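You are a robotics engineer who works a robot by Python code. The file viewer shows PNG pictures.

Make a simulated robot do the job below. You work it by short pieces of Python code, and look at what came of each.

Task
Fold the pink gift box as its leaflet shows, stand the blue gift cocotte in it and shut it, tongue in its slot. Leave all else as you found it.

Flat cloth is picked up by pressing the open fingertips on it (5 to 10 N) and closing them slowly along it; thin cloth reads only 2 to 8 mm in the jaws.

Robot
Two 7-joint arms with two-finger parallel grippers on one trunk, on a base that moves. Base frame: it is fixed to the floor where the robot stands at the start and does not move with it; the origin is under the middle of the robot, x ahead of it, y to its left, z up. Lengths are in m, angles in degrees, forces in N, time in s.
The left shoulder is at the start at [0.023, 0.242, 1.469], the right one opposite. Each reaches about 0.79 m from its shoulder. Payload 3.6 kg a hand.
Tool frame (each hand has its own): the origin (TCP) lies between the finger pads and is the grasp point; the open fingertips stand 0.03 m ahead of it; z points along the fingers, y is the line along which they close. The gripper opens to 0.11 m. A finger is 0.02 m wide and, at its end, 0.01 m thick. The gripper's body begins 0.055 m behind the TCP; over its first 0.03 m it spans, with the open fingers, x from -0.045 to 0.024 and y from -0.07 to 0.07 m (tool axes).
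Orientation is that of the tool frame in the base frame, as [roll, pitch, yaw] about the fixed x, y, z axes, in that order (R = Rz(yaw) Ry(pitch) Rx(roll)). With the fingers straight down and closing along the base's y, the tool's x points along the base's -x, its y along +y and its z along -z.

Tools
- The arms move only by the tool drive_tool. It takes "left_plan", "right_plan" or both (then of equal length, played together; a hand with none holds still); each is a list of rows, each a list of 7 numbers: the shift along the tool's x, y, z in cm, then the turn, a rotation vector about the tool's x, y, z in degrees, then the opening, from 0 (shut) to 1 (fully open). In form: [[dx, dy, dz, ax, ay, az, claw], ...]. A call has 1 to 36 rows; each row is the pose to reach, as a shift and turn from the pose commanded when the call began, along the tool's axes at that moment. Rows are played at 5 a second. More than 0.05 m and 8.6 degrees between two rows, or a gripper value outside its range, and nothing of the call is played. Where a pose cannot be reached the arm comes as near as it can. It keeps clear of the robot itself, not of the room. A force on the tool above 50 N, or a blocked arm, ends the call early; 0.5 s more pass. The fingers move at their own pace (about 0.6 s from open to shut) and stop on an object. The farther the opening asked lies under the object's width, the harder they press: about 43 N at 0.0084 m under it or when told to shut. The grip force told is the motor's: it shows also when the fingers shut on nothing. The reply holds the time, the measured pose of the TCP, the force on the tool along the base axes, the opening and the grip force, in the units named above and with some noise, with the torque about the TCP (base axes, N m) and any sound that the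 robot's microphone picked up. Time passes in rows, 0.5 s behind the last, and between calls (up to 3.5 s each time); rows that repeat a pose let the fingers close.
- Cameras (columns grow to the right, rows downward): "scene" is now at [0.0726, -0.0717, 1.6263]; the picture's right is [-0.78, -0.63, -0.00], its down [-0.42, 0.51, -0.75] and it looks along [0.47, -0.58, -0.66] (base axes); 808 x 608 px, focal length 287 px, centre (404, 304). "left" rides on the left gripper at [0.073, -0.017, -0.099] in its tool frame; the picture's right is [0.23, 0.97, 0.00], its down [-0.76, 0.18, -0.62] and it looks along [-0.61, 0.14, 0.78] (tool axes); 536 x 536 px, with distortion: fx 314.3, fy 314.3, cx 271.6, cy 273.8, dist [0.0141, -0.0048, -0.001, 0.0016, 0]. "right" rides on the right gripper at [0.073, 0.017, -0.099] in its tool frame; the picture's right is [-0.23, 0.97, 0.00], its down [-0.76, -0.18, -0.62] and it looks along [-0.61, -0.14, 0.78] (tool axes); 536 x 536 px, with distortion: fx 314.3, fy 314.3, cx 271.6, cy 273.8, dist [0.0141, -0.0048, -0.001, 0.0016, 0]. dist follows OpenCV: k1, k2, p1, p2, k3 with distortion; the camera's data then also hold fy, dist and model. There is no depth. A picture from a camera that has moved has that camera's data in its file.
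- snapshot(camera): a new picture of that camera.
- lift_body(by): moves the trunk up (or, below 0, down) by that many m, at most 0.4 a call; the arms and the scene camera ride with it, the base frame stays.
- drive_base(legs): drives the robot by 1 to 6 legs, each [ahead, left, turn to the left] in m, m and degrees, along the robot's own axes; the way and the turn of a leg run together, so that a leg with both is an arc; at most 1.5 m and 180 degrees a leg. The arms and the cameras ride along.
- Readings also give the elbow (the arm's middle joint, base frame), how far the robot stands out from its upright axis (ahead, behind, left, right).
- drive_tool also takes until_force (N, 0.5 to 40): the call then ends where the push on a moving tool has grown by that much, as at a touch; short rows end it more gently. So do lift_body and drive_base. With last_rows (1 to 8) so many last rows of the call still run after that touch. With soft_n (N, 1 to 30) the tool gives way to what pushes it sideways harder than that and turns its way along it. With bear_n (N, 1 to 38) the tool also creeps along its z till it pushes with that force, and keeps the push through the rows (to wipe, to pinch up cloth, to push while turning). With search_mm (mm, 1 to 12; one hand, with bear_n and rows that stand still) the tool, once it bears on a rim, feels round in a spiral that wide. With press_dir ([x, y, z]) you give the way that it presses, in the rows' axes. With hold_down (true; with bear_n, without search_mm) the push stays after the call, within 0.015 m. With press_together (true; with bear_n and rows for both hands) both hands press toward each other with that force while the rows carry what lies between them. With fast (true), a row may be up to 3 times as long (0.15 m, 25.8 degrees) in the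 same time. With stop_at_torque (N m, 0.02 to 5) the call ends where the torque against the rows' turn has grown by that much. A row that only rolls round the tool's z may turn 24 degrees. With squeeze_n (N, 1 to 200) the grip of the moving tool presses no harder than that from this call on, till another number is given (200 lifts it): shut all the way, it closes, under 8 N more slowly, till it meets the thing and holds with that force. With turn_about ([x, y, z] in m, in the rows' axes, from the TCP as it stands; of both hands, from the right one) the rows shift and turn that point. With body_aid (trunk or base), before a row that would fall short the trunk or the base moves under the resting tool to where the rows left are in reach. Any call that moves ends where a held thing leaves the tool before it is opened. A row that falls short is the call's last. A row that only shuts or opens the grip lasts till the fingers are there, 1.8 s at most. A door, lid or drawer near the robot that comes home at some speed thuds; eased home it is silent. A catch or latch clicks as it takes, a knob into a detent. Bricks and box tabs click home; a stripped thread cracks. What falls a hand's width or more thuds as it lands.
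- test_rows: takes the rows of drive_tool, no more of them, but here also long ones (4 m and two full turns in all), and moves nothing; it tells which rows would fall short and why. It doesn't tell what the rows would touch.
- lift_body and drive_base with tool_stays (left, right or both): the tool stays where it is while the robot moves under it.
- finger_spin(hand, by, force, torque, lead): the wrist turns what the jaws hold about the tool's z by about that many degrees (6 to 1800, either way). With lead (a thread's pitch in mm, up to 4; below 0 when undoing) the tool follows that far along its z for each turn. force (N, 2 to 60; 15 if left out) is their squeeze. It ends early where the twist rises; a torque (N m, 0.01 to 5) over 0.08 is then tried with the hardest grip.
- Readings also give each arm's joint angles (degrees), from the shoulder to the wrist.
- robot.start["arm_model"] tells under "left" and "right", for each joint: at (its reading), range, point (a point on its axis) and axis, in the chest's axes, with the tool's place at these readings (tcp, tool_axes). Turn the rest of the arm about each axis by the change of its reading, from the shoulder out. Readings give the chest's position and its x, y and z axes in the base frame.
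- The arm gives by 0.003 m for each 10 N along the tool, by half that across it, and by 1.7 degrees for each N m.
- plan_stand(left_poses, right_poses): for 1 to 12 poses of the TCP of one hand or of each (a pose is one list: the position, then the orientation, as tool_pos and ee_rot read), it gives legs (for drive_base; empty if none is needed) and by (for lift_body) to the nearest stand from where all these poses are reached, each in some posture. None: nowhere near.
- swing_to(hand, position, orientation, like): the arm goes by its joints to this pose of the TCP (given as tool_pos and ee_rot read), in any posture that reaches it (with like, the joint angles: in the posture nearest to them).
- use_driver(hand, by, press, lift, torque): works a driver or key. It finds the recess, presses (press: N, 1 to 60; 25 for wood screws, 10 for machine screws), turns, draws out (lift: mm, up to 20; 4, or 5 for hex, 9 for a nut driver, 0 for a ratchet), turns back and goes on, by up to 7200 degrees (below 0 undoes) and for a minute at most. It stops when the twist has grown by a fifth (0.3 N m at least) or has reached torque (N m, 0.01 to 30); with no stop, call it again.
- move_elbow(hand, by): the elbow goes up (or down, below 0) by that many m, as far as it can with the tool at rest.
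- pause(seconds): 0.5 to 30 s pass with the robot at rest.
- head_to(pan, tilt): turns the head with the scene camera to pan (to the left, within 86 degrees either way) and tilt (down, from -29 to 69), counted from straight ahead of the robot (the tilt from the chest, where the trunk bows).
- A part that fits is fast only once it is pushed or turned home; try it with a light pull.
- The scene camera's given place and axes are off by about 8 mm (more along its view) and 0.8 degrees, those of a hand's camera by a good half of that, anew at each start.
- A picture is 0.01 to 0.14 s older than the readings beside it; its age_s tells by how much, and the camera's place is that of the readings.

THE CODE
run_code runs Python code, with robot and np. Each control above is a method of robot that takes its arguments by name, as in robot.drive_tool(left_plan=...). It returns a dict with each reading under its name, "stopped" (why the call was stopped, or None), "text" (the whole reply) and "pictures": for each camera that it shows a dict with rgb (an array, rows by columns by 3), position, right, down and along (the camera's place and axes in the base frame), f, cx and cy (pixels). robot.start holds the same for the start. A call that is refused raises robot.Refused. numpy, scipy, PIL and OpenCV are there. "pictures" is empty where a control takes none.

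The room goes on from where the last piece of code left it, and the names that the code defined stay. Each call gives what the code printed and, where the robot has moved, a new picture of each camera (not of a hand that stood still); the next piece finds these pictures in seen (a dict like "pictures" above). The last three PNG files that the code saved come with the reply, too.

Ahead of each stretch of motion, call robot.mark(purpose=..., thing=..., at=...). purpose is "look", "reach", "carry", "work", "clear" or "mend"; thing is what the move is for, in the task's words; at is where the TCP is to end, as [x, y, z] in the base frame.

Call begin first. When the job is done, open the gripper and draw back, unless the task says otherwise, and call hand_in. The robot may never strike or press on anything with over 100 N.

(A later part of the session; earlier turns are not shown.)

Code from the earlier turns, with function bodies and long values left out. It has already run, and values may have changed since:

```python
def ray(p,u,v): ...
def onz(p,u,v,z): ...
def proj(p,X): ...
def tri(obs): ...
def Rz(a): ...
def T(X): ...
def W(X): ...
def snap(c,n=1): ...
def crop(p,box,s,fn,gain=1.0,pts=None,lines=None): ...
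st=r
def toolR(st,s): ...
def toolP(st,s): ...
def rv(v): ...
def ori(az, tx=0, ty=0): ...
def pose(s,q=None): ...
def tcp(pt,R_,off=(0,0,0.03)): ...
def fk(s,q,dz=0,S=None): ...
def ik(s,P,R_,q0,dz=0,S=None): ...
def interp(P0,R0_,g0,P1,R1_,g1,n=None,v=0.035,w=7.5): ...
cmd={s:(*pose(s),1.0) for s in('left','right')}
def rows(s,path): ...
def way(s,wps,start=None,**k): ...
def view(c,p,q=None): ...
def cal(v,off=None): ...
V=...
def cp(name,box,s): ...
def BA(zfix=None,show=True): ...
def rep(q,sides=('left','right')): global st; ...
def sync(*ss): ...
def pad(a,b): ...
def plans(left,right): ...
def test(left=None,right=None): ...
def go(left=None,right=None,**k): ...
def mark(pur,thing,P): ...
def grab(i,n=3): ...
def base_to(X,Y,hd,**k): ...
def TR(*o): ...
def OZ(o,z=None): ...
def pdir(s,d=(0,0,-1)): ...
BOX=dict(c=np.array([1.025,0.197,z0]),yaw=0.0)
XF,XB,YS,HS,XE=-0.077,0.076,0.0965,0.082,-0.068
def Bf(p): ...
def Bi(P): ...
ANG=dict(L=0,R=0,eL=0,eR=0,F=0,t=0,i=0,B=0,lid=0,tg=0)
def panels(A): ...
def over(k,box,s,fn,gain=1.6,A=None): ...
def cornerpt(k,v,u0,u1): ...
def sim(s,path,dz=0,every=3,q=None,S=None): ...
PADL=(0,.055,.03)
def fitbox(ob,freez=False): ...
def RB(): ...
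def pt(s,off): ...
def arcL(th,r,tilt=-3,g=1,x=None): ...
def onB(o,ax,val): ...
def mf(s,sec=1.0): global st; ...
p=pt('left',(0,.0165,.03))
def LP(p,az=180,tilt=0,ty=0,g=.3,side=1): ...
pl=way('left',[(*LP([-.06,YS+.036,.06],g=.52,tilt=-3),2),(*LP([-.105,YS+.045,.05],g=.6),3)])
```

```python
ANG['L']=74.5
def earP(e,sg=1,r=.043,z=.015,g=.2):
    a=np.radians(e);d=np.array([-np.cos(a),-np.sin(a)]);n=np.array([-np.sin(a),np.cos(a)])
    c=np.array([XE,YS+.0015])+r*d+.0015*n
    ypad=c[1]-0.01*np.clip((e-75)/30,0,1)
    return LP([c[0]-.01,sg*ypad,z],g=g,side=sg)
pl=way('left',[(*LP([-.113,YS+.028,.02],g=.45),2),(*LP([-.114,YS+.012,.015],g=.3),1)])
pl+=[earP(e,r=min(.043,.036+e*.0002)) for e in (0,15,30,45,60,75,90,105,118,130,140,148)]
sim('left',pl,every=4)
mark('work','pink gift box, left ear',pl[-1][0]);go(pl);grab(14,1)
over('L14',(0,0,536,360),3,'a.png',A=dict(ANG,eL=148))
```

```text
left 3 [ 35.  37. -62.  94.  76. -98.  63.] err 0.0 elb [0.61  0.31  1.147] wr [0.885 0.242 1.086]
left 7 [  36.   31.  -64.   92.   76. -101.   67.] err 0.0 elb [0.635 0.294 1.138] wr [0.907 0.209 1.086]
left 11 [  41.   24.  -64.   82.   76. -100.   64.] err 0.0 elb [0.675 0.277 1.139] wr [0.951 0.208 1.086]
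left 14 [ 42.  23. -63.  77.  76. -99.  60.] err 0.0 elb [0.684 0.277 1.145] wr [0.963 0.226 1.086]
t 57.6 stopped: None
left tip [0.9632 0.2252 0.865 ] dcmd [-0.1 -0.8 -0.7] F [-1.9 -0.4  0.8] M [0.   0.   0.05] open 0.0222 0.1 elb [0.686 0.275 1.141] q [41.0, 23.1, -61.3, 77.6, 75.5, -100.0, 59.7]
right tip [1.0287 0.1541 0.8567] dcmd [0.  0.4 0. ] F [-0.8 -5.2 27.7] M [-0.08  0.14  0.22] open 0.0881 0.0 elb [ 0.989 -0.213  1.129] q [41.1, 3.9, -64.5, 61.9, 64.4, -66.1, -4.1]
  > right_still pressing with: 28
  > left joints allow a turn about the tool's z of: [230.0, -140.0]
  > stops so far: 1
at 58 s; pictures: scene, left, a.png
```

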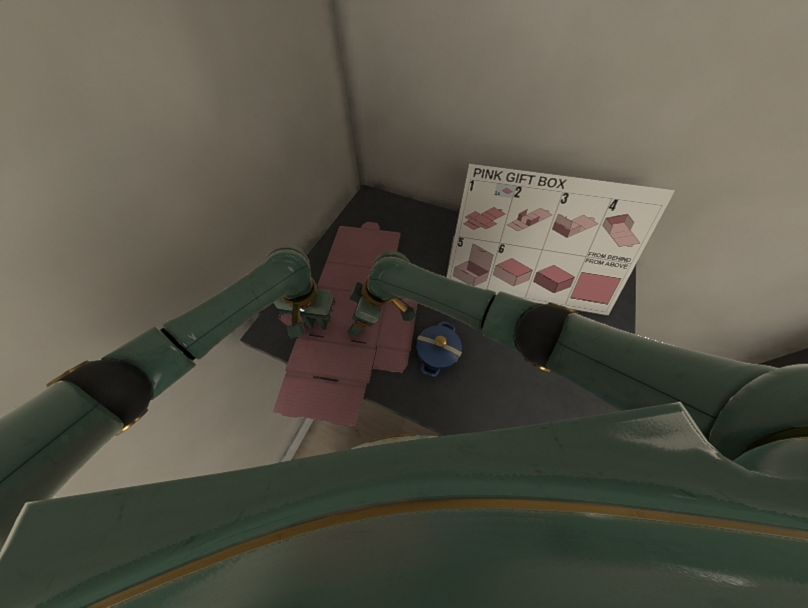

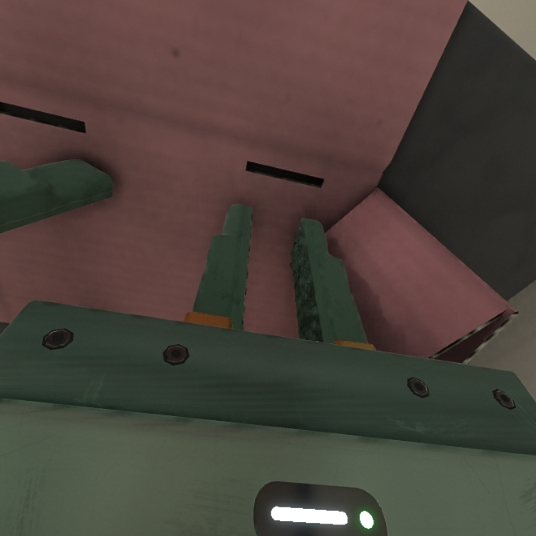

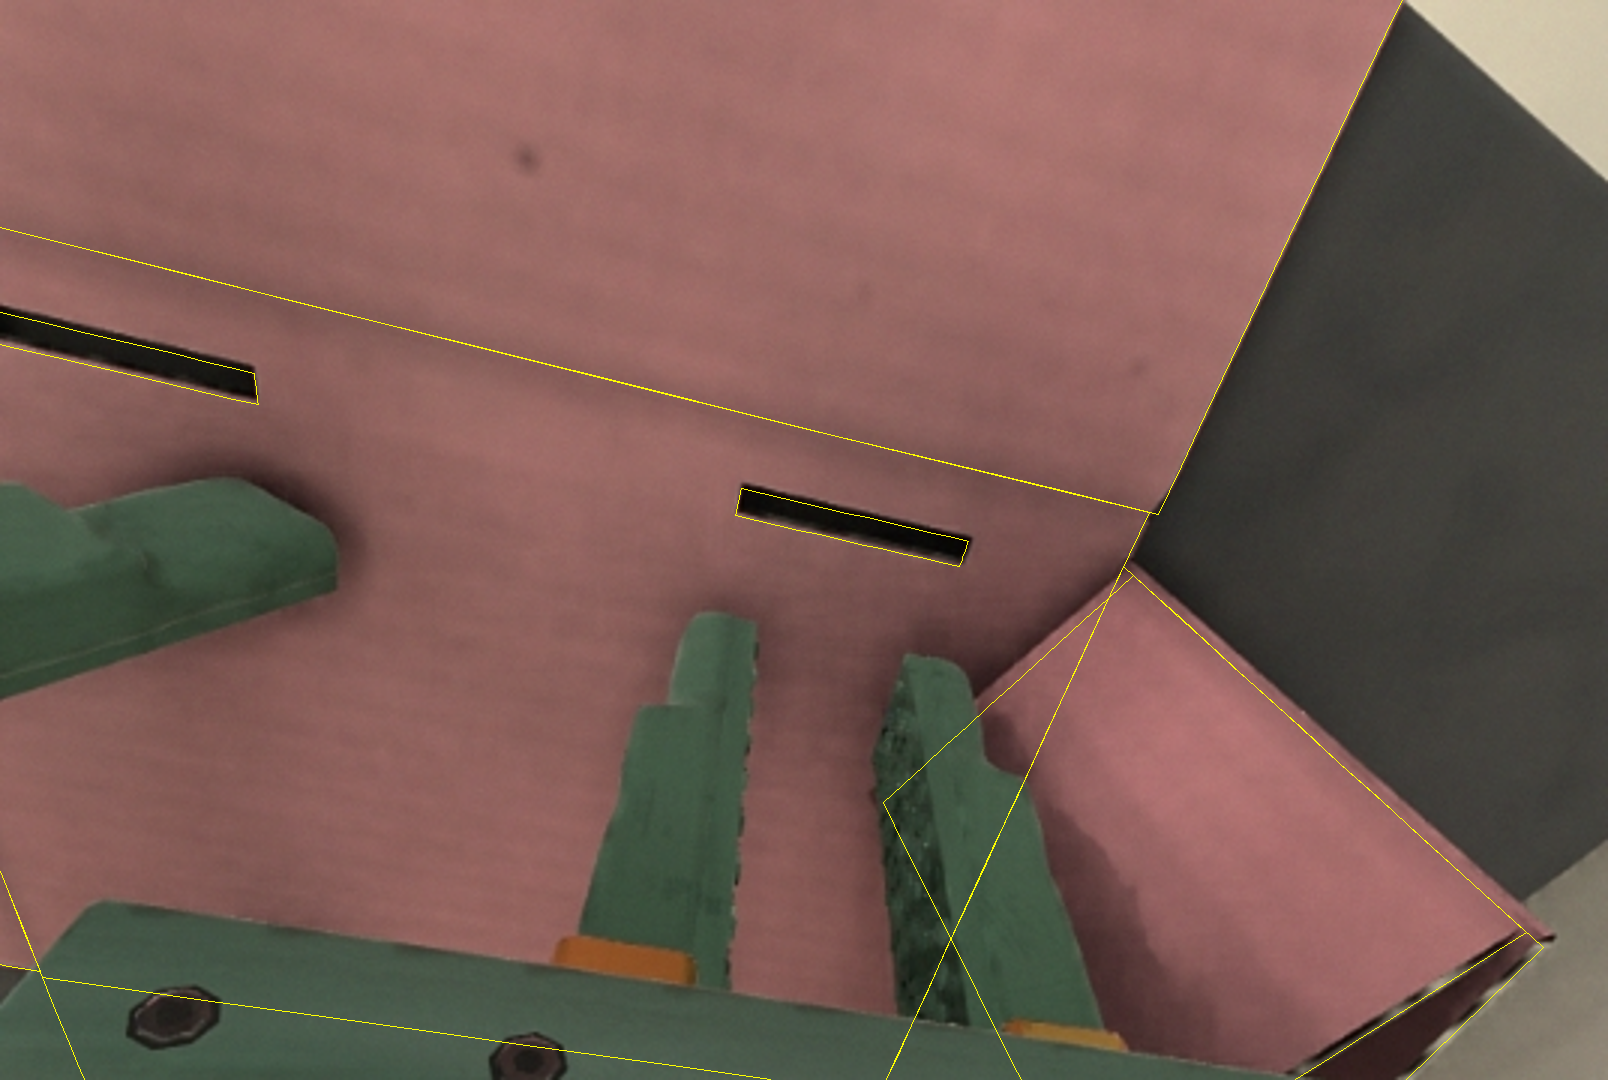

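```python
def CP(p,az=180,tilt=0,ty=0,g=.2): return LP(p,az,tilt,ty,g,0)
pl=way('left',[(*CP([-.035,.044,.015],g=.1),2),(*CP([.005,.042,.011],g=.1),2),(*CP([.025,.044,.004],g=.1),2)])
mark('reach','pink gift box',pl[-1][0]);go(pl)
mark('work','pink gift box',pl[-1][0]);go([cmd['left']]*4,bear_n=24,hold_down=True)
print(pt('left',(0,0,.03)))
sync('right');xr=.02
PADR=(0,-.055,.03)
P,R_,g=cmd['right']
pr=way('right',[(P+RB()@[0,-.03,.02],R_,g,2),(*CP([.01,-.125,.05],235,12,g=.9),5),(*LP([xr,-.186,.02],180,2.2,g=1,side=-1),8)])
sim('right',pr)
if test(right=pr):
    mark('reach','pink gift box, right side wall',pr[-1][0]);go(right=pr);grab(15)
    over('L15',(0,0,536,360),2.5,'a.png',A=dict(ANG,eL=75));over('R15',(0,0,536,360),3,'b.png',A=dict(ANG,eL=75))
```

```text
t 59.3 stopped: None
left tip [1.0317 0.2363 0.8544] dcmd [ 1.1  1.8 -0.3] F [ 1.  -0.5 -0.9] M [ 0.03 -0.05 -0.02] open 0.0107 0.1 elb [0.757 0.233 1.157] q [48.9, 9.5, -60.4, 50.5, 72.4, -91.9, 45.9]
right tip [1.0287 0.1542 0.8568] dcmd [0.  0.4 0. ] F [ 1.1 -5.6 28.4] M [-0.09  0.1   0.21] open 0.0881 0.0 elb [ 0.987 -0.218  1.125] q [41.1, 3.9, -64.5, 62.0, 64.4, -66.1, -4.1]
  > right_still pressing with: 28
  > left joints allow a turn about the tool's z of: [220.0, -130.0]
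  > stops so far: 1
t 60.3 stopped: None
left tip [1.0308 0.236  0.8524] dcmd [ 0.2  1.5 -2.3] F [-7.7 -0.7 22.8] M [-0.13  0.23  0.03] open 0.0107 0.0 elb [0.759 0.231 1.159] q [49.1, 8.8, -60.3, 49.0, 72.1, -91.3, 45.0]
right tip [1.0286 0.1542 0.8567] dcmd [-0.   0.3 -0.1] F [ 2.2 -1.6 27.8] M [-0.04  0.13  0.19] open 0.0881 0.1 elb [ 0.992 -0.212  1.127] q [41.1, 3.8, -64.4, 61.3, 64.6, -65.5, -4.9]
  > left_mean force: [-4.64, 4.03, 18.76]
  > left_still pressing with: 24
  > right_mean force: [0.1, -3.47, 25.91]
  > right_still pressing with: 28
  > left joints allow a turn about the tool's z of: [210.0, -130.0]
  > stops so far: 1
[0.0256 0.0455 0.0017]
right 2 [ 40.  12. -63.  75.  67. -76.   9.] err 0.0 elb [ 1.006 -0.254  1.125] wr [1.055 0.028 1.084]
right 5 [ 42.  14. -63.  79.  72. -90.  35.] err 0.1 elb [ 1.019 -0.261  1.134] wr [1.065 0.024 1.109]
right 8 [ 42.  13. -62.  77.  73. -96.  57.] err 0.1 elb [ 1.017 -0.254  1.134] wr [1.068 0.03  1.111]
right 11 [  40.    8.  -57.   73.   69. -101.   76.] err 0.1 elb [ 1.001 -0.238  1.126] wr [1.068 0.042 1.102]
right 14 [  39.    3.  -51.   66.   64. -106.   94.] err 0.1 elb [ 0.983 -0.218  1.121] wr [1.072 0.056 1.093]
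test: every row is in reach
t 64.3 stopped: None
left tip [1.0325 0.2363 0.8522] dcmd [ 1.7  0.4 -0.2] F [-8.  -2.6 22.2] M [-0.08  0.24 -0.01] open 0.0107 0.1 elb [0.759 0.231 1.159] q [49.1, 8.9, -60.3, 49.3, 72.3, -91.6, 45.2]
right tip [1.07   0.0626 0.8601] dcmd [ -0.3  -0.8 -12.7] F [-0.3 -0.3  0.3] M [0.   0.   0.01] open 0.109 0.0 elb [ 0.99  -0.217  1.126] q [40.2, 4.0, -55.8, 63.9, 65.1, -101.6, 93.7]
  > left_still pressing with: 24
  > right joints allow a turn about the tool's z of: [90.0, -270.0]
  > stops so far: 1
at 64 s; pictures: scene, right, left, a.png, b.png
```

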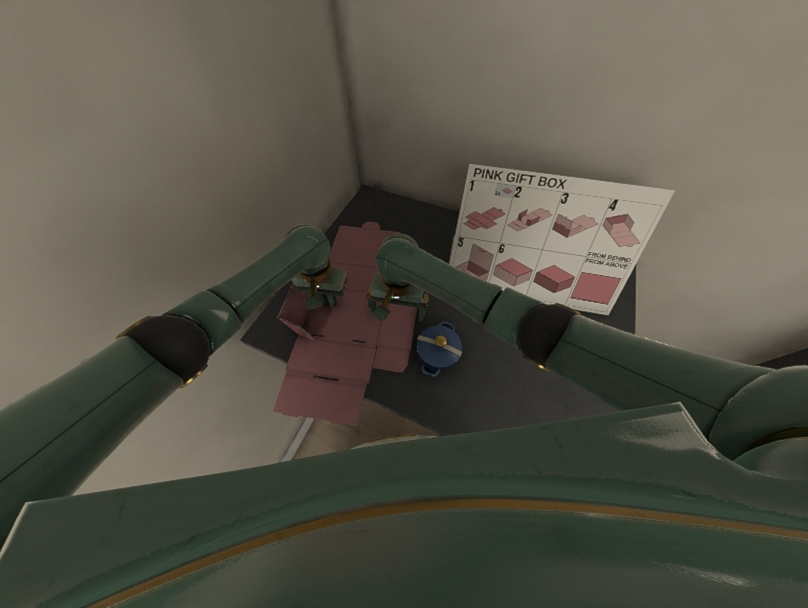

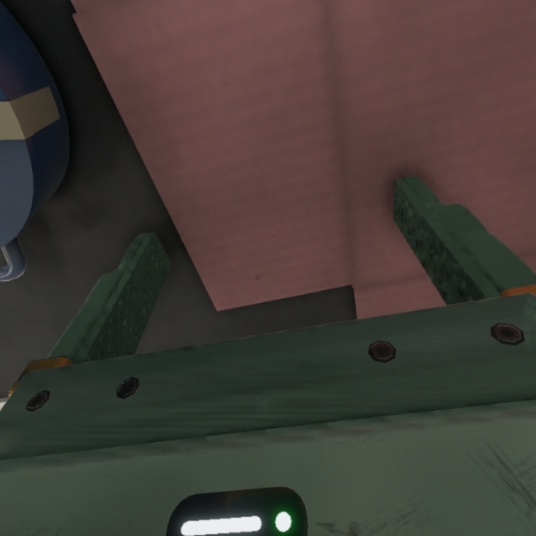

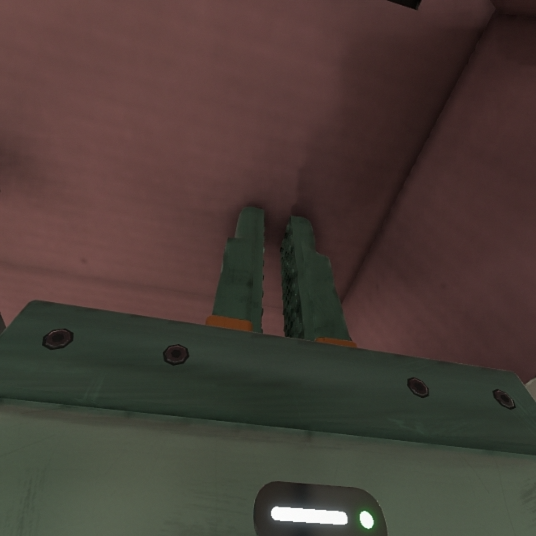

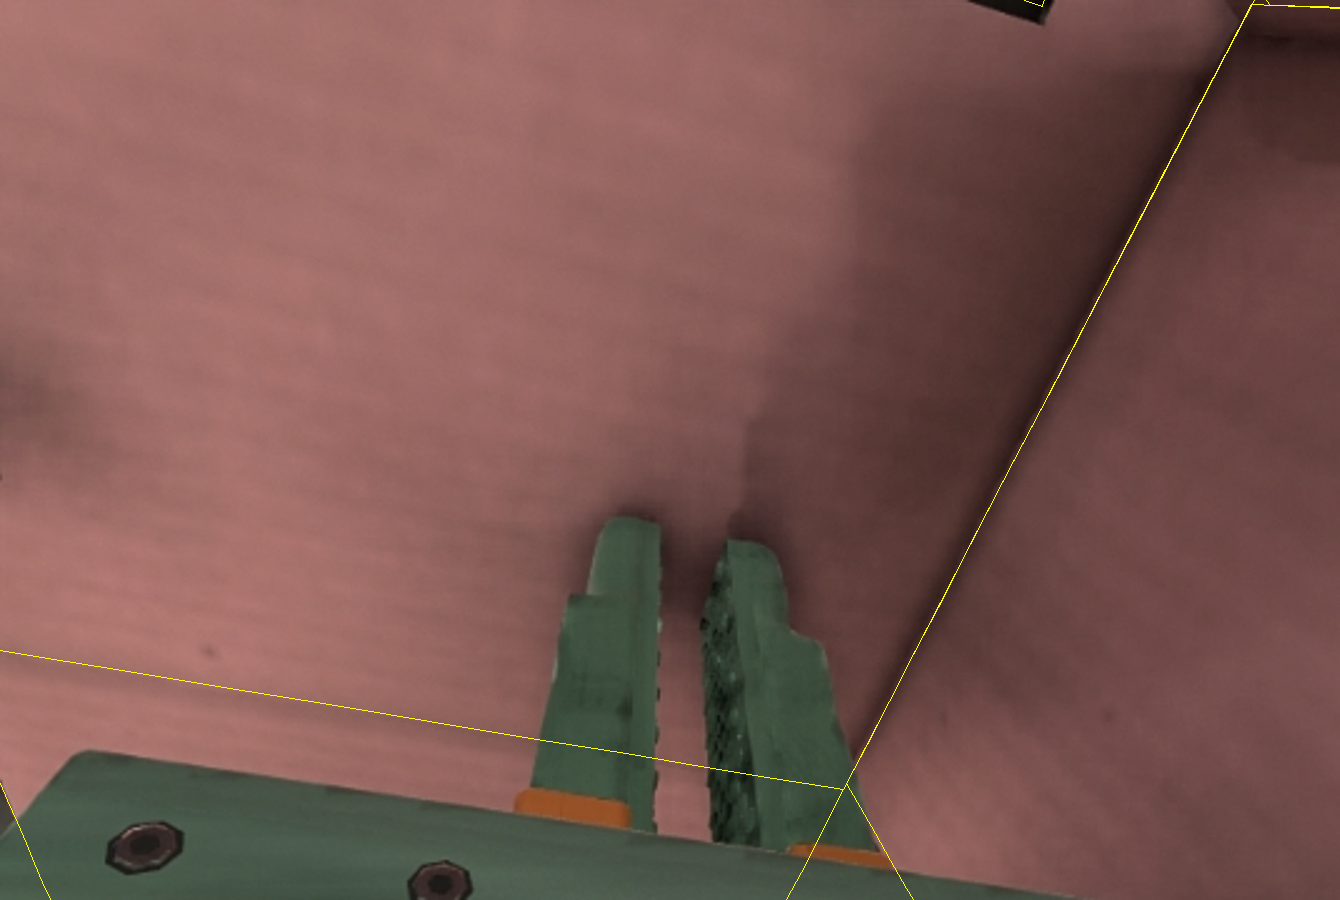

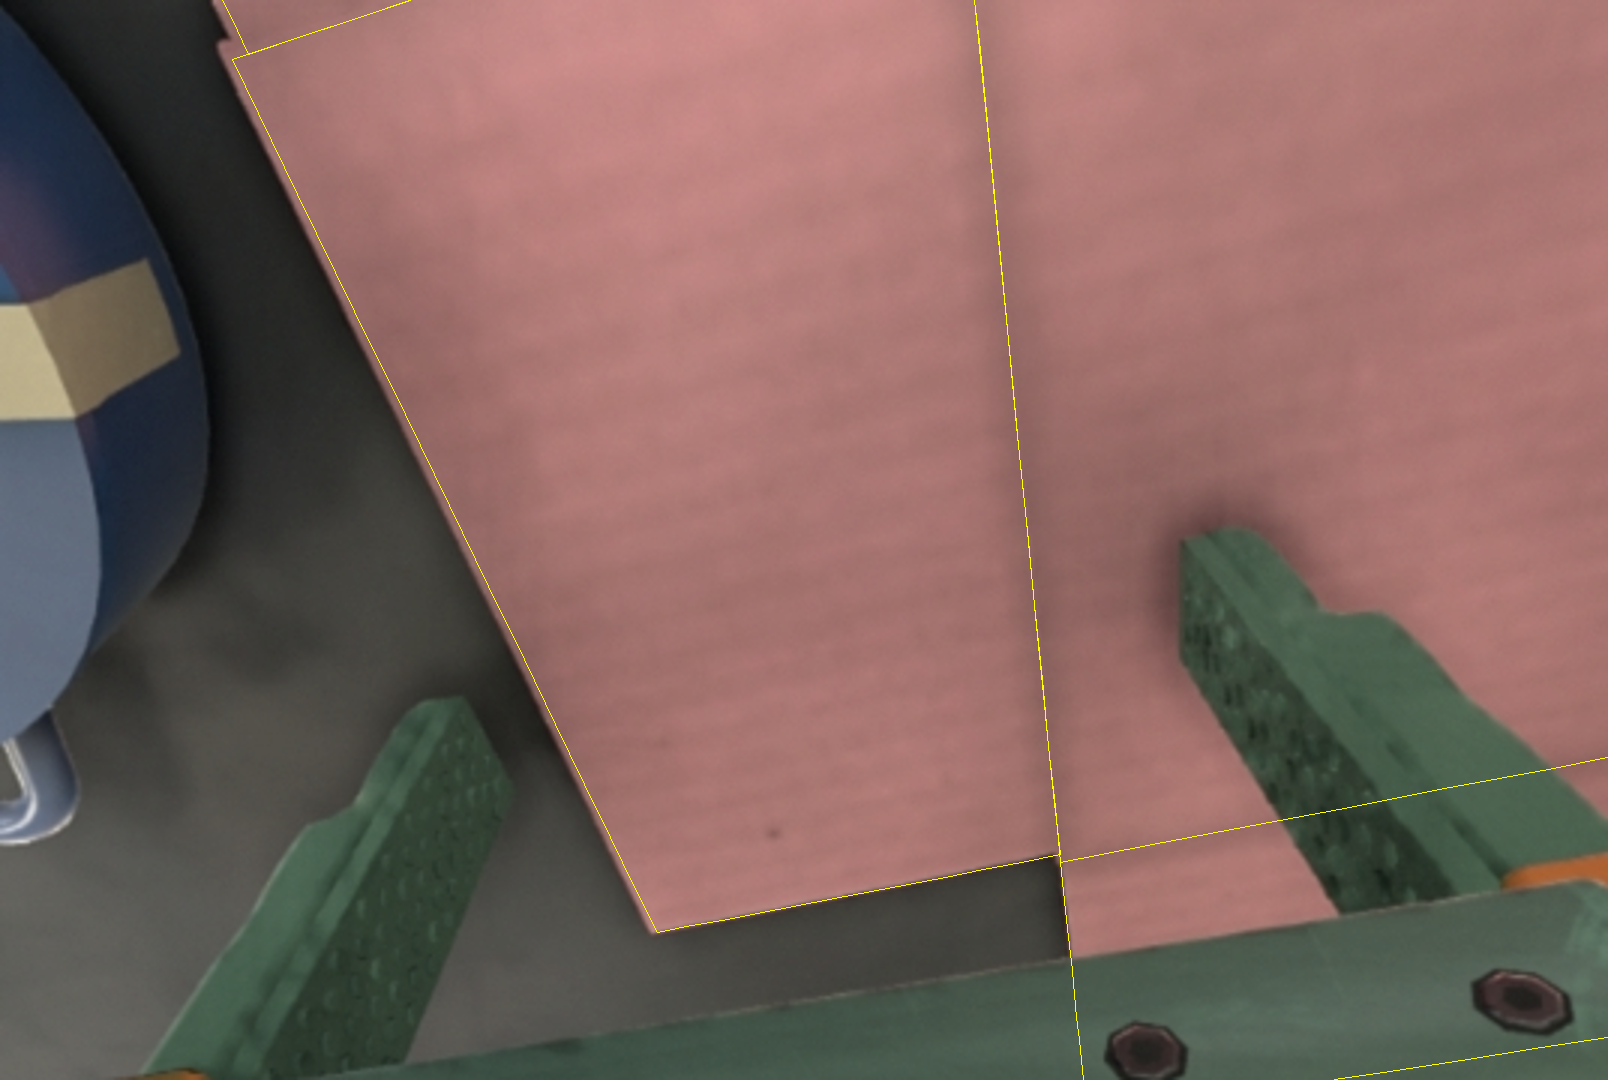

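```python
sync('right')
def arcR(th,r,tilt,g=1,x=None):
    a=np.radians(th);return LP([xr if x is None else x,-YS-r*np.cos(a),r*np.sin(a)],180,tilt,g=g,side=-1)
RP=lambda p,tilt,g=1:LP(p,180,tilt,g=g,side=-1)
pr=way('right',[(*RP([xr,-.183,-.001],2.2),2),(*RP([xr,-.180,-.003],2.2),1),(*RP([xr,-.173,-.003],2.2),2)])
mark('work','pink gift box, right side wall',pr[-1][0]);go(right=pr);print(pt('right',PADR),pt('right',PADL))
F=T(st['right_ft_force'])@RB();print(F)
if 6<-F[1]<22:
    pr=[arcR(t,r,tl) for t,r,tl in ((7,.0772,2.5),(20,.077,3),(33,.0765,4),(45,.076,6))]
    mark('work','pink gift box, right side wall',pr[-1][0]);go(right=pr);print(pt('right',PADR))
```

```text
t 65.6 stopped: None
left tip [1.0327 0.2365 0.8521] dcmd [ 1.9  0.4 -0.3] F [-6.2 -0.8 23.6] M [-0.02  0.2  -0.02] open 0.0107 0.1 elb [0.759 0.231 1.159] q [49.1, 8.9, -60.2, 49.1, 72.1, -91.3, 44.9]
right tip [1.0698 0.0706 0.8519] dcmd [ 2.9 -5.3  2.1] F [ -0.3 -10.9   6.7] M [-0.29  0.02 -0.06] open 0.1099 3.5 elb [ 0.986 -0.201  1.128] q [41.2, 1.4, -56.2, 58.5, 63.8, -98.8, 91.3]
  > left_still pressing with: 24
  > right joints allow a turn about the tool's z of: [90.0, -260.0]
  > stops so far: 1
[ 0.0212 -0.1793 -0.    ] [ 0.0216 -0.0694  0.0025]
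[ -3.0681 -10.4176   6.7   ]
t 66.9 stopped: None
left tip [1.0319 0.2374 0.8526] dcmd [1.1 1.3 0.2] F [-4.5  2.7 23.2] M [-0.    0.13  0.03] open 0.0107 0.0 elb [0.757 0.232 1.161] q [49.2, 9.0, -60.2, 49.3, 72.0, -91.3, 45.2]
right tip [1.0641 0.0917 0.9106] dcmd [ 2.9 -5.6  0.5] F [  2.5 -12.8   7.5] M [-0.81 -0.2  -0.02] open 0.11 4.6 elb [ 1.001 -0.201  1.14 ] q [43.9, 2.2, -54.5, 67.6, 71.1, -108.6, 99.3]
  > left_still pressing with: 24
  > right joints allow a turn about the tool's z of: [80.0, -270.0]
  > stops so far: 1
[ 0.0209 -0.1573  0.0557]
at 67 s; pictures: scene, right
```

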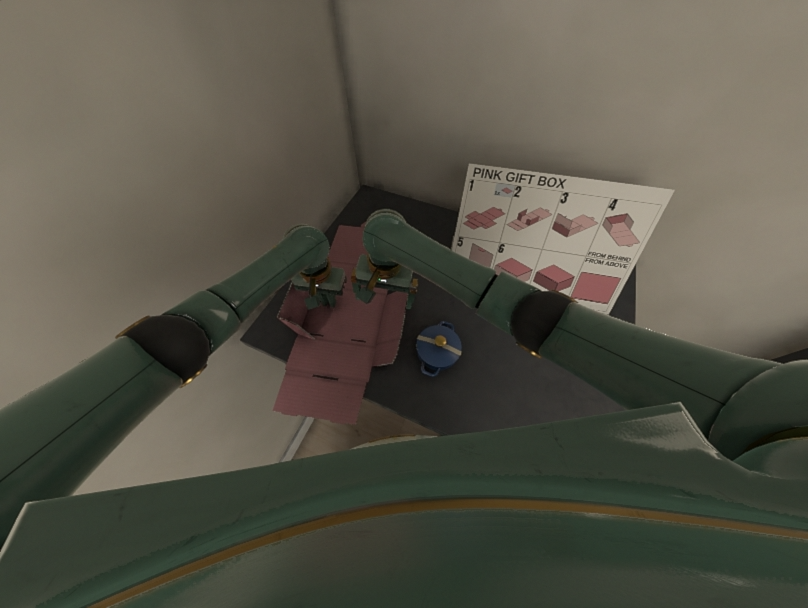

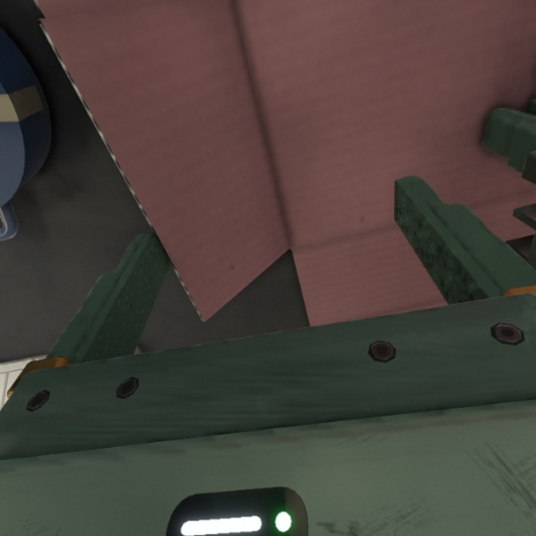

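```python
grab(16);P,R_=pose('right')
crop(V['R16'],(110,200,230,330),10,'a.png',2,pts=proj(V['RT'],np.array([[x,-.055,z] for x in(-.01,.01) for z in (.03,.028,.026)])))
f=cp('R16',(0,0),1)
for uv,x in(((204,321),.074),((42,21),XE)):
    p=onB(f(*uv),0,x);print(p,np.degrees(np.arctan2(p[2],-p[1]-YS)))
over('S16',(260,260,420,400),9,'b.png',A=dict(ANG,eL=75,R=45))
```

```text
[ 0.074  -0.1566  0.0556] 42.7293482504502
[-0.068  -0.1568  0.0546] 42.150674360704336
at 67 s; pictures: a.png, b.png
```

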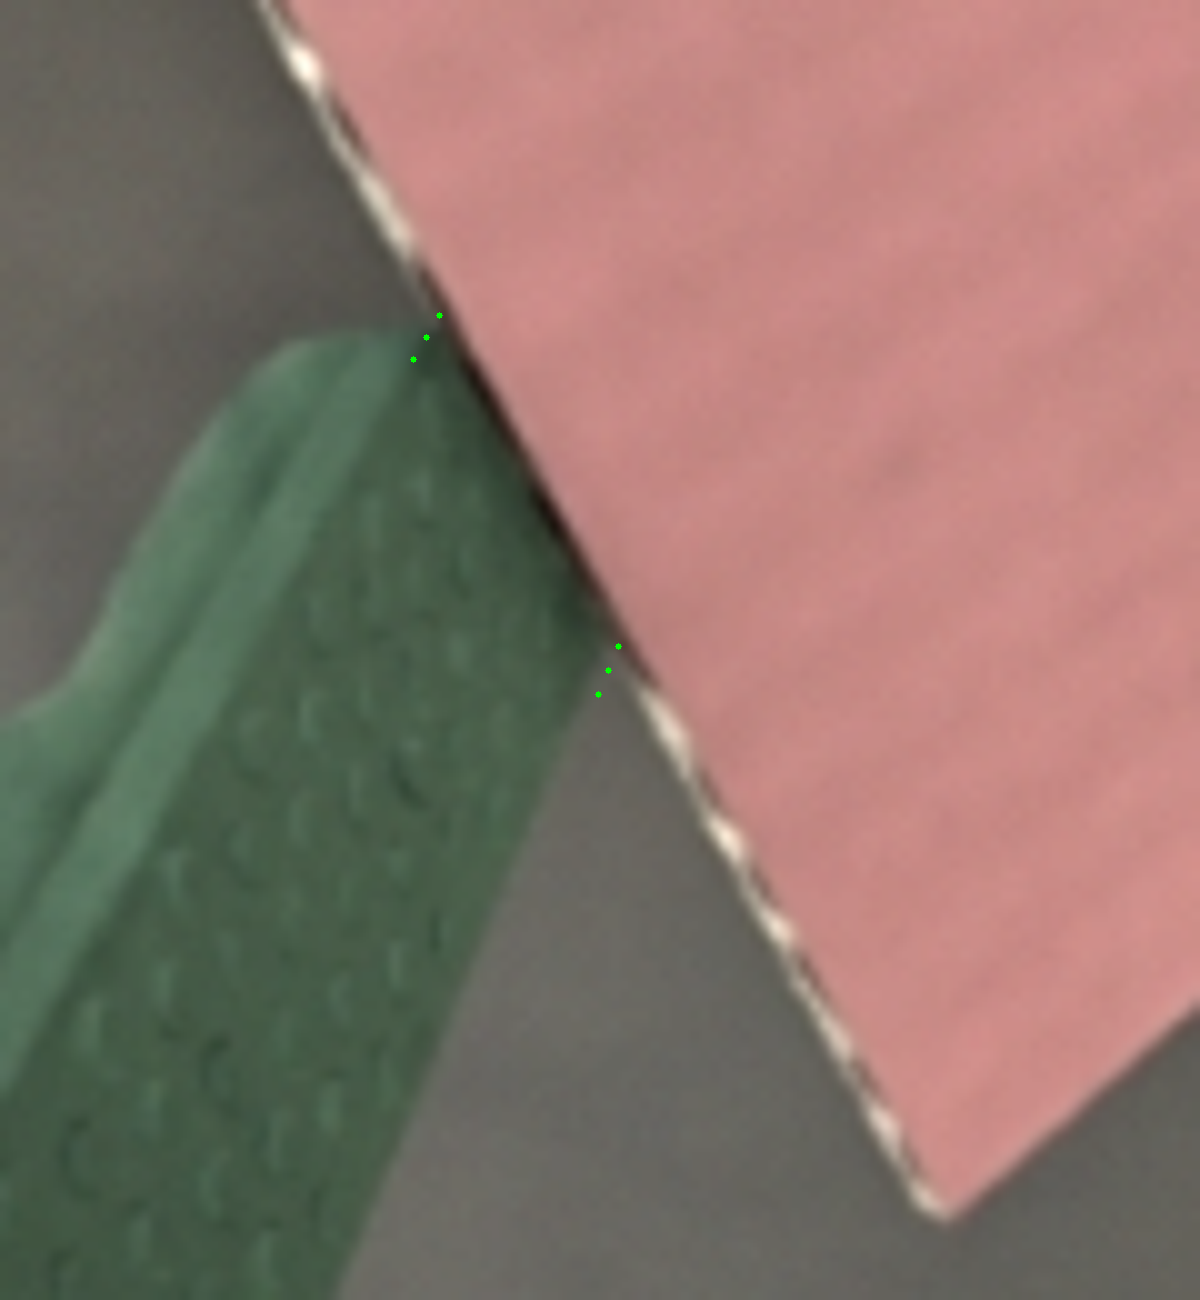

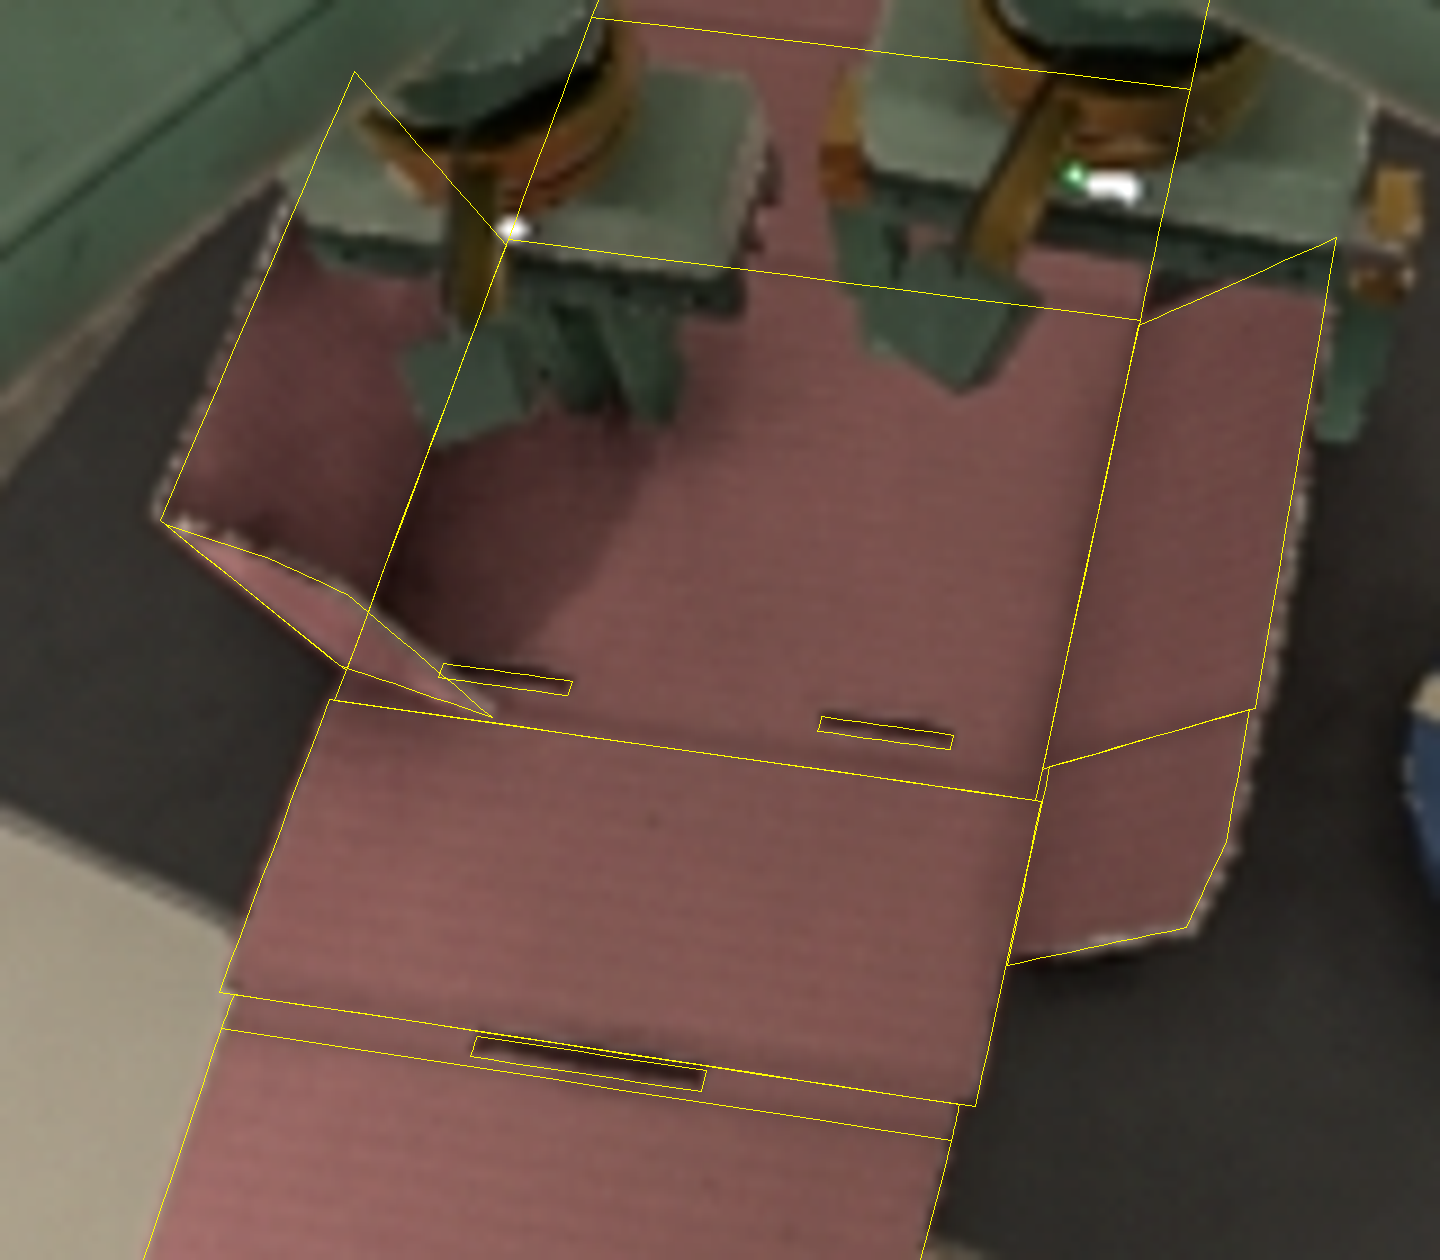

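```python
ANG['eL']=74
pr=[arcR(t,r,tl,g) for t,r,tl,g in ((40,.082,10,1),(33,.089,16,1),(24,.096,22,.8),(14,.098,27,.6),(7,.094,30,.4),(5.5,.086,30,.4))]
sim('right',pr)
mark('reach','pink gift box, right side wall',pr[-1][0]);go(right=pr);grab(17)
over('R17',(0,0,536,360),3,'b.png',A=dict(ANG,R=15))
```

```text
right 2 [ 32.  17. -46.  85.  71. -92.  85.] err 0.0 elb [ 0.995 -0.3    1.106] wr [ 1.094 -0.028  1.11 ]
right 5 [ 25.  20. -41.  82.  71. -78.  69.] err 0.1 elb [ 0.977 -0.33   1.093] wr [ 1.106 -0.074  1.061]
t 68.6 stopped: None
left tip [1.032  0.2373 0.8526] dcmd [1.1 1.4 0.2] F [-6.2  0.1 24.6] M [-0.03  0.19  0.07] open 0.0107 0.1 elb [0.756 0.233 1.16 ] q [49.2, 9.0, -60.2, 49.3, 72.1, -91.4, 45.2]
right tip [1.0795 0.0319 0.8714] dcmd [ 1.3 -0.8  1.5] F [ 1.3  0.5 -0.9] M [-0.05 -0.05  0.03] open 0.044 0.1 elb [ 0.983 -0.333  1.097] q [25.7, 20.9, -42.9, 82.8, 72.2, -76.6, 69.0]
  > left_still pressing with: 24
  > right joints allow a turn about the tool's z of: [110.0, -240.0]
  > stops so far: 1
at 69 s; pictures: scene, right, b.png
```

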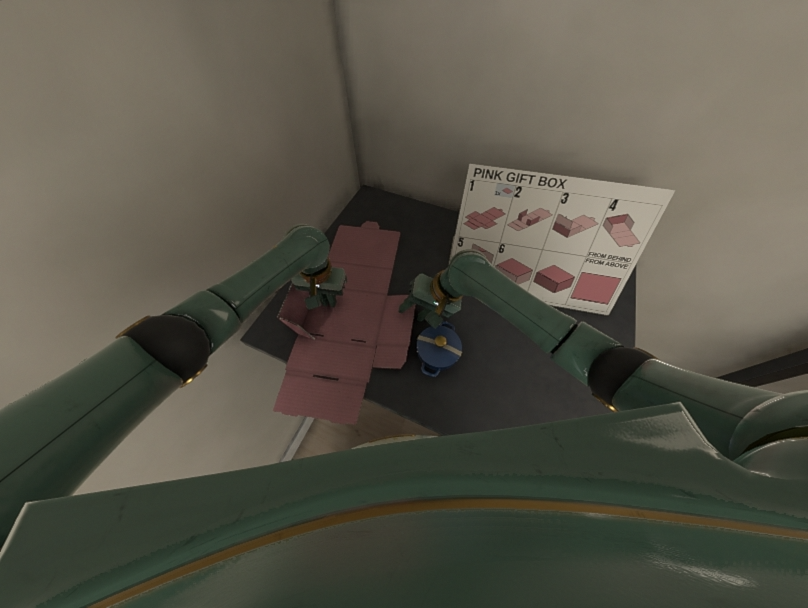

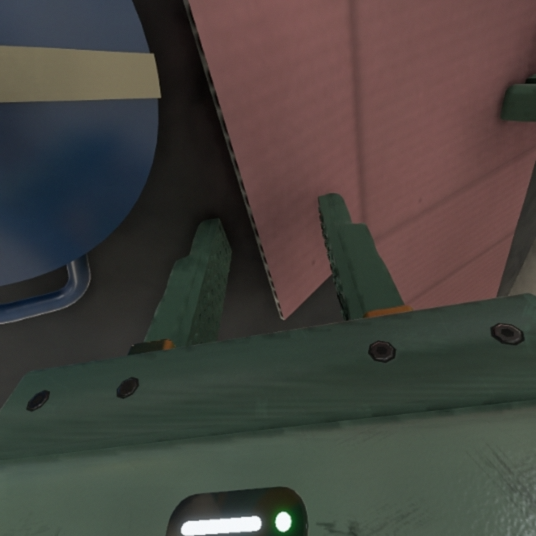

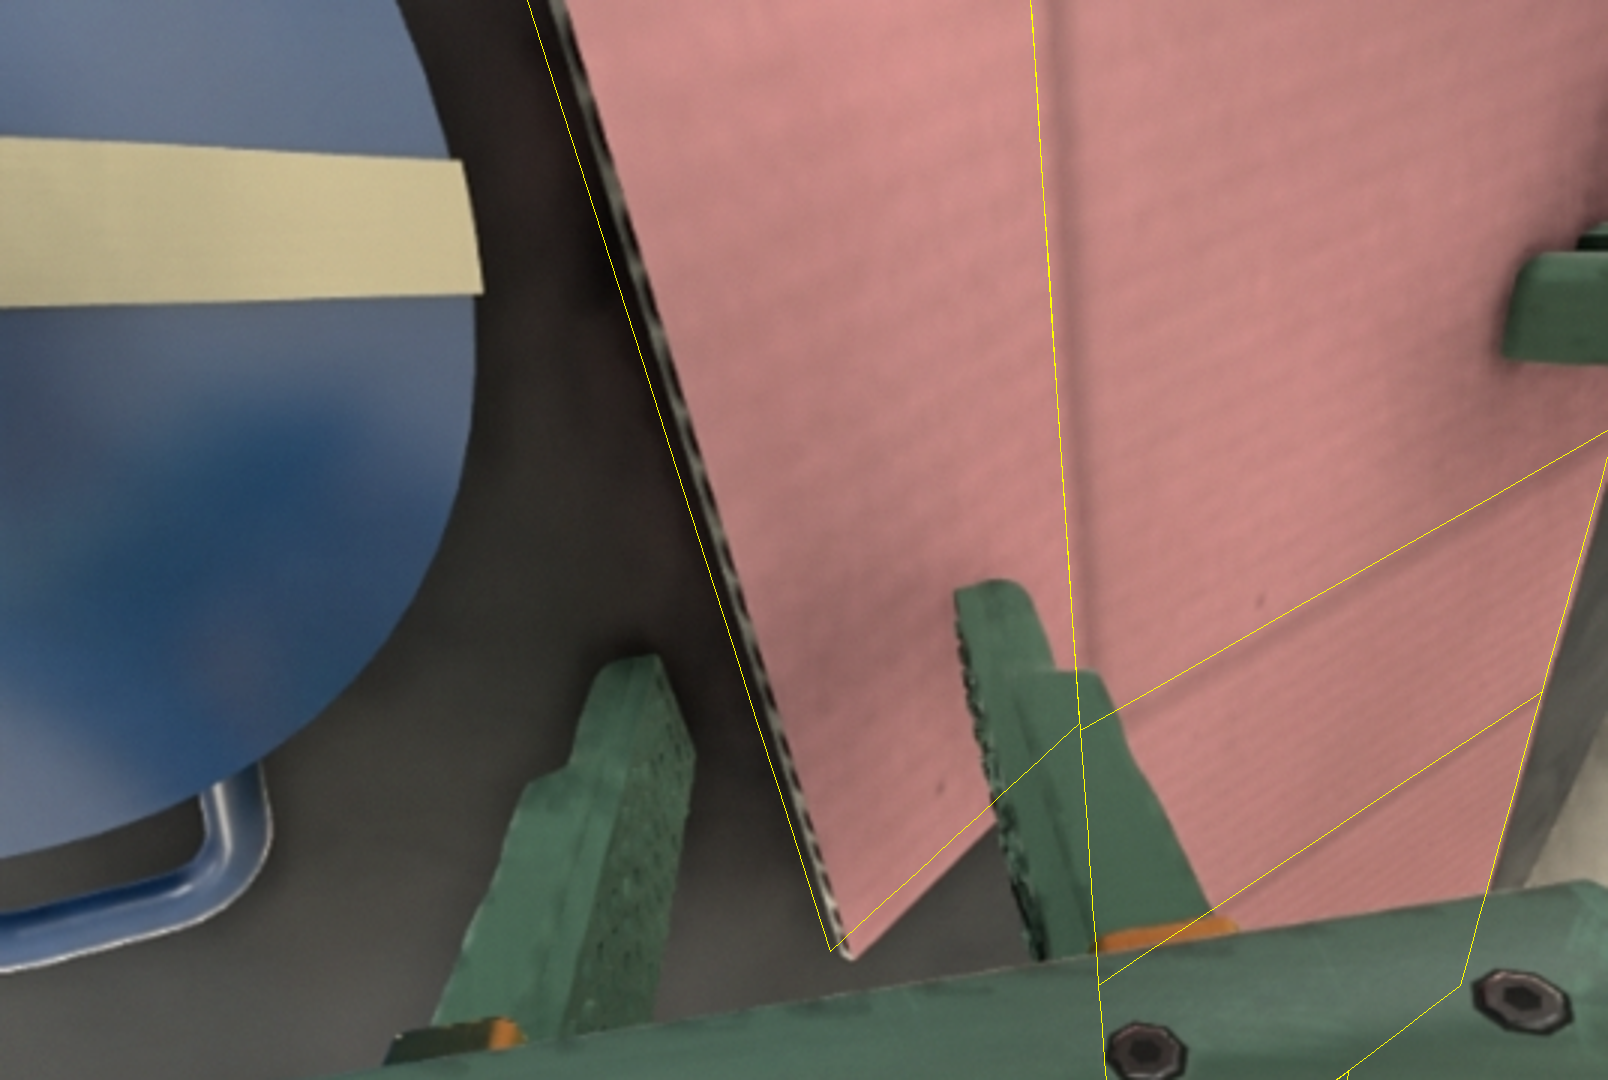

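```python
BOX['c']=Bf([0,.001,0])
def arcR2(th,r,tilt,g,up):
    a=np.radians(th);R_=RB()@ori(180,tilt);return (tcp(Bf([xr,-YS-r*np.cos(a),r*np.sin(a)]),R_,(0,-.055*g,.03-up)),R_,g)
pr=[arcR2(t,r,tl,.4,.014) for t,r,tl in ((15,.086,30),(16,.080,30),(26,.0795,32),(38,.0795,35),(50,.080,38))]
pr+=[arcR(t,.067,tl,g) for t,tl,g in ((64,40,.35),(78,42,.3),(92,44,.25),(106,45,.22),(120,45,.2),(132,45,.17),(140,45,.15),(143,45,.15))]
sim('right',pr,every=4)
if test(right=pr):
    mark('work','pink gift box, right side wall',pr[-1][0]);go(right=pr);p=pt('right',(0,-.055*.15,.03));print(p,np.degrees(np.arctan2(p[2],-p[1]-YS)))
```

```text
right 3 [ 27.  19. -42.  85.  73. -76.  70.] err 0.0 elb [ 0.982 -0.322  1.097] wr [ 1.102 -0.059  1.081]
right 7 [ 27.  14. -41.  83.  75. -70.  65.] err 0.0 elb [ 0.974 -0.3    1.094] wr [ 1.097 -0.038  1.086]
right 11 [ 30.   7. -42.  70.  72. -63.  58.] err 0.0 elb [ 0.963 -0.256  1.095] wr [1.086 0.003 1.055]
right 12 [ 30.   6. -42.  69.  72. -63.  57.] err 0.0 elb [ 0.962 -0.253  1.095] wr [1.086 0.005 1.052]
test: every row is in reach
t 71.6 stopped: None
left tip [1.032  0.2373 0.8526] dcmd [1.2 1.3 0.2] F [-4.4  1.2 23.5] M [-0.01  0.16  0.04] open 0.0107 0.1 elb [0.756 0.233 1.16 ] q [49.2, 8.9, -60.2, 49.2, 72.0, -91.3, 45.0]
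right tip [1.0493 0.1568 0.8995] dcmd [3.4 1.2 2.6] F [ 1.8 -2.9  7.2] M [-0.01 -0.02 -0.02] open 0.0159 0.0 elb [ 0.966 -0.249  1.094] q [30.2, 6.3, -41.9, 68.8, 72.9, -63.2, 57.2]
  > left_still pressing with: 24
  > right joints allow a turn about the tool's z of: [120.0, -230.0]
  > stops so far: 1
[ 0.0234 -0.0426  0.043 ] 141.43484194397433
at 72 s; pictures: scene, right
```

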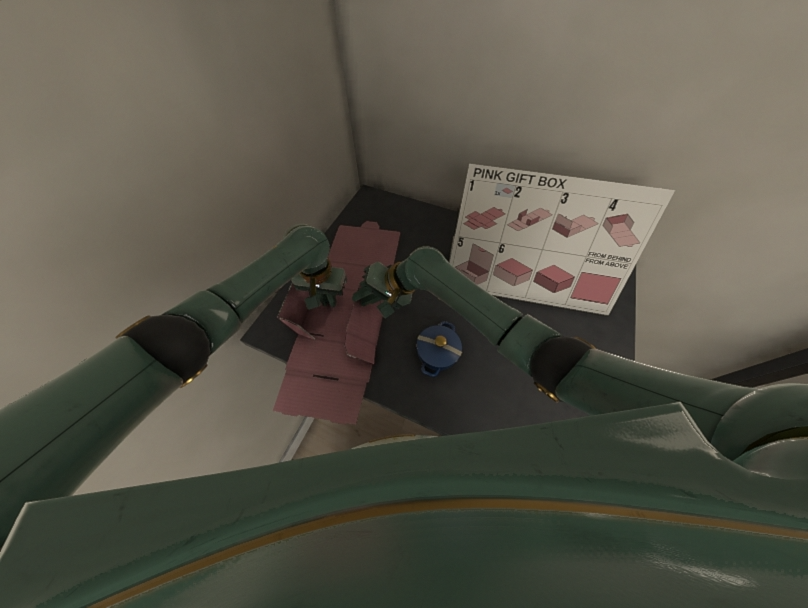

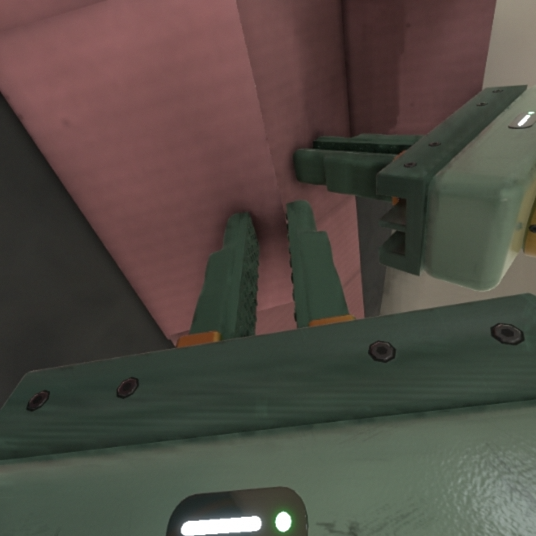

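```python
def earC(e,r,z=.016,tilt=12):
    a=np.radians(e);d=np.array([-np.cos(a),-np.sin(a)]);n=np.array([-np.sin(a),np.cos(a)])
    c=np.array([XE,YS+.0015])+r*d+.0015*n
    yc=c[1]+0.01*(1-2*np.clip((e-70)/40,0,1))
    return CP([c[0]-.01,-yc,z],270,tilt,g=0)
def arcC(th,r,az,tilt,g,x): a=np.radians(th);return CP([x,-YS-r*np.cos(a),r*np.sin(a)],az,tilt,g=g)
pr=[arcC(t,.066,az,tl,g,x) for t,az,tl,g,x in((128,183,43,.08,.02),(112,189,40,0,.02),(94,196,37,0,.02),(76,203,34,0,.018),(58,210,31,0,.012))]
pr+=way('right',[(*CP([-.05,-.145,.04],245,20,g=0),5),(*CP([-.114,-.128,.018],270,12,g=0),4)],start=pr[-1])
pe=[earC(e,min(.043,.036+e*.0002)) for e in (0,15,30,45,60,75,90,105,118,130,140,148,152)]
sim('right',pr+pe,every=4)
if test(right=pr+pe):
    mark('reach','pink gift box, right ear',pr[-1][0]);go(right=pr);grab(18);ANG['R']=74.5
    over('R18',(0,0,536,400),2.5,'a.png');over('S18',(260,260,420,400),9,'b.png')
```

```text
right 3 [ 31.  18. -47.  85.  73. -76.  53.] err 0.0 elb [ 0.994 -0.308  1.106] wr [ 1.094 -0.037  1.097]
right 7 [ 31.  22. -56.  93.  70. -83.  39.] err 0.0 elb [ 0.999 -0.326  1.109] wr [ 1.054 -0.042  1.097]
right 11 [ 33.  20. -67.  97.  66. -90.  29.] err 0.0 elb [ 0.997 -0.314  1.108] wr [ 0.989 -0.025  1.091]
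right 15 [ 35.  12. -74.  91.  63. -93.  25.] err 0.0 elb [ 0.985 -0.269  1.106] wr [0.942 0.017 1.082]
right 19 [ 38.   6. -72.  80.  64. -91.  20.] err 0.0 elb [ 0.98  -0.23   1.115] wr [0.958 0.057 1.082]
right 23 [ 41.   3. -69.  71.  66. -88.  12.] err 0.0 elb [ 0.983 -0.209  1.126] wr [0.993 0.077 1.082]
right 26 [ 41.   4. -68.  72.  67. -88.  11.] err 0.0 elb [ 0.99  -0.218  1.126] wr [1.006 0.068 1.082]
test: every row is in reach
t 75.3 stopped: None
left tip [1.0321 0.2373 0.8526] dcmd [1.3 1.4 0.2] F [-5.3  0.  24.3] M [-0.01  0.18 -0.04] open 0.0107 0.0 elb [0.758 0.234 1.157] q [49.2, 8.8, -60.2, 49.0, 72.0, -91.1, 44.9]
right tip [0.9406 0.0341 0.8692] dcmd [1.1 0.4 0.5] F [0.3 1.  1.1] M [-0.01 -0.01  0.  ] open 0.0001 32.5 elb [ 0.981 -0.297  1.098] q [31.2, 16.9, -69.8, 97.1, 63.4, -95.8, 23.6]
  > left_still pressing with: 24
  > right joints allow a turn about the tool's z of: [160.0, -210.0]
  > stops so far: 1
at 75 s; pictures: scene, right, a.png, b.png
```

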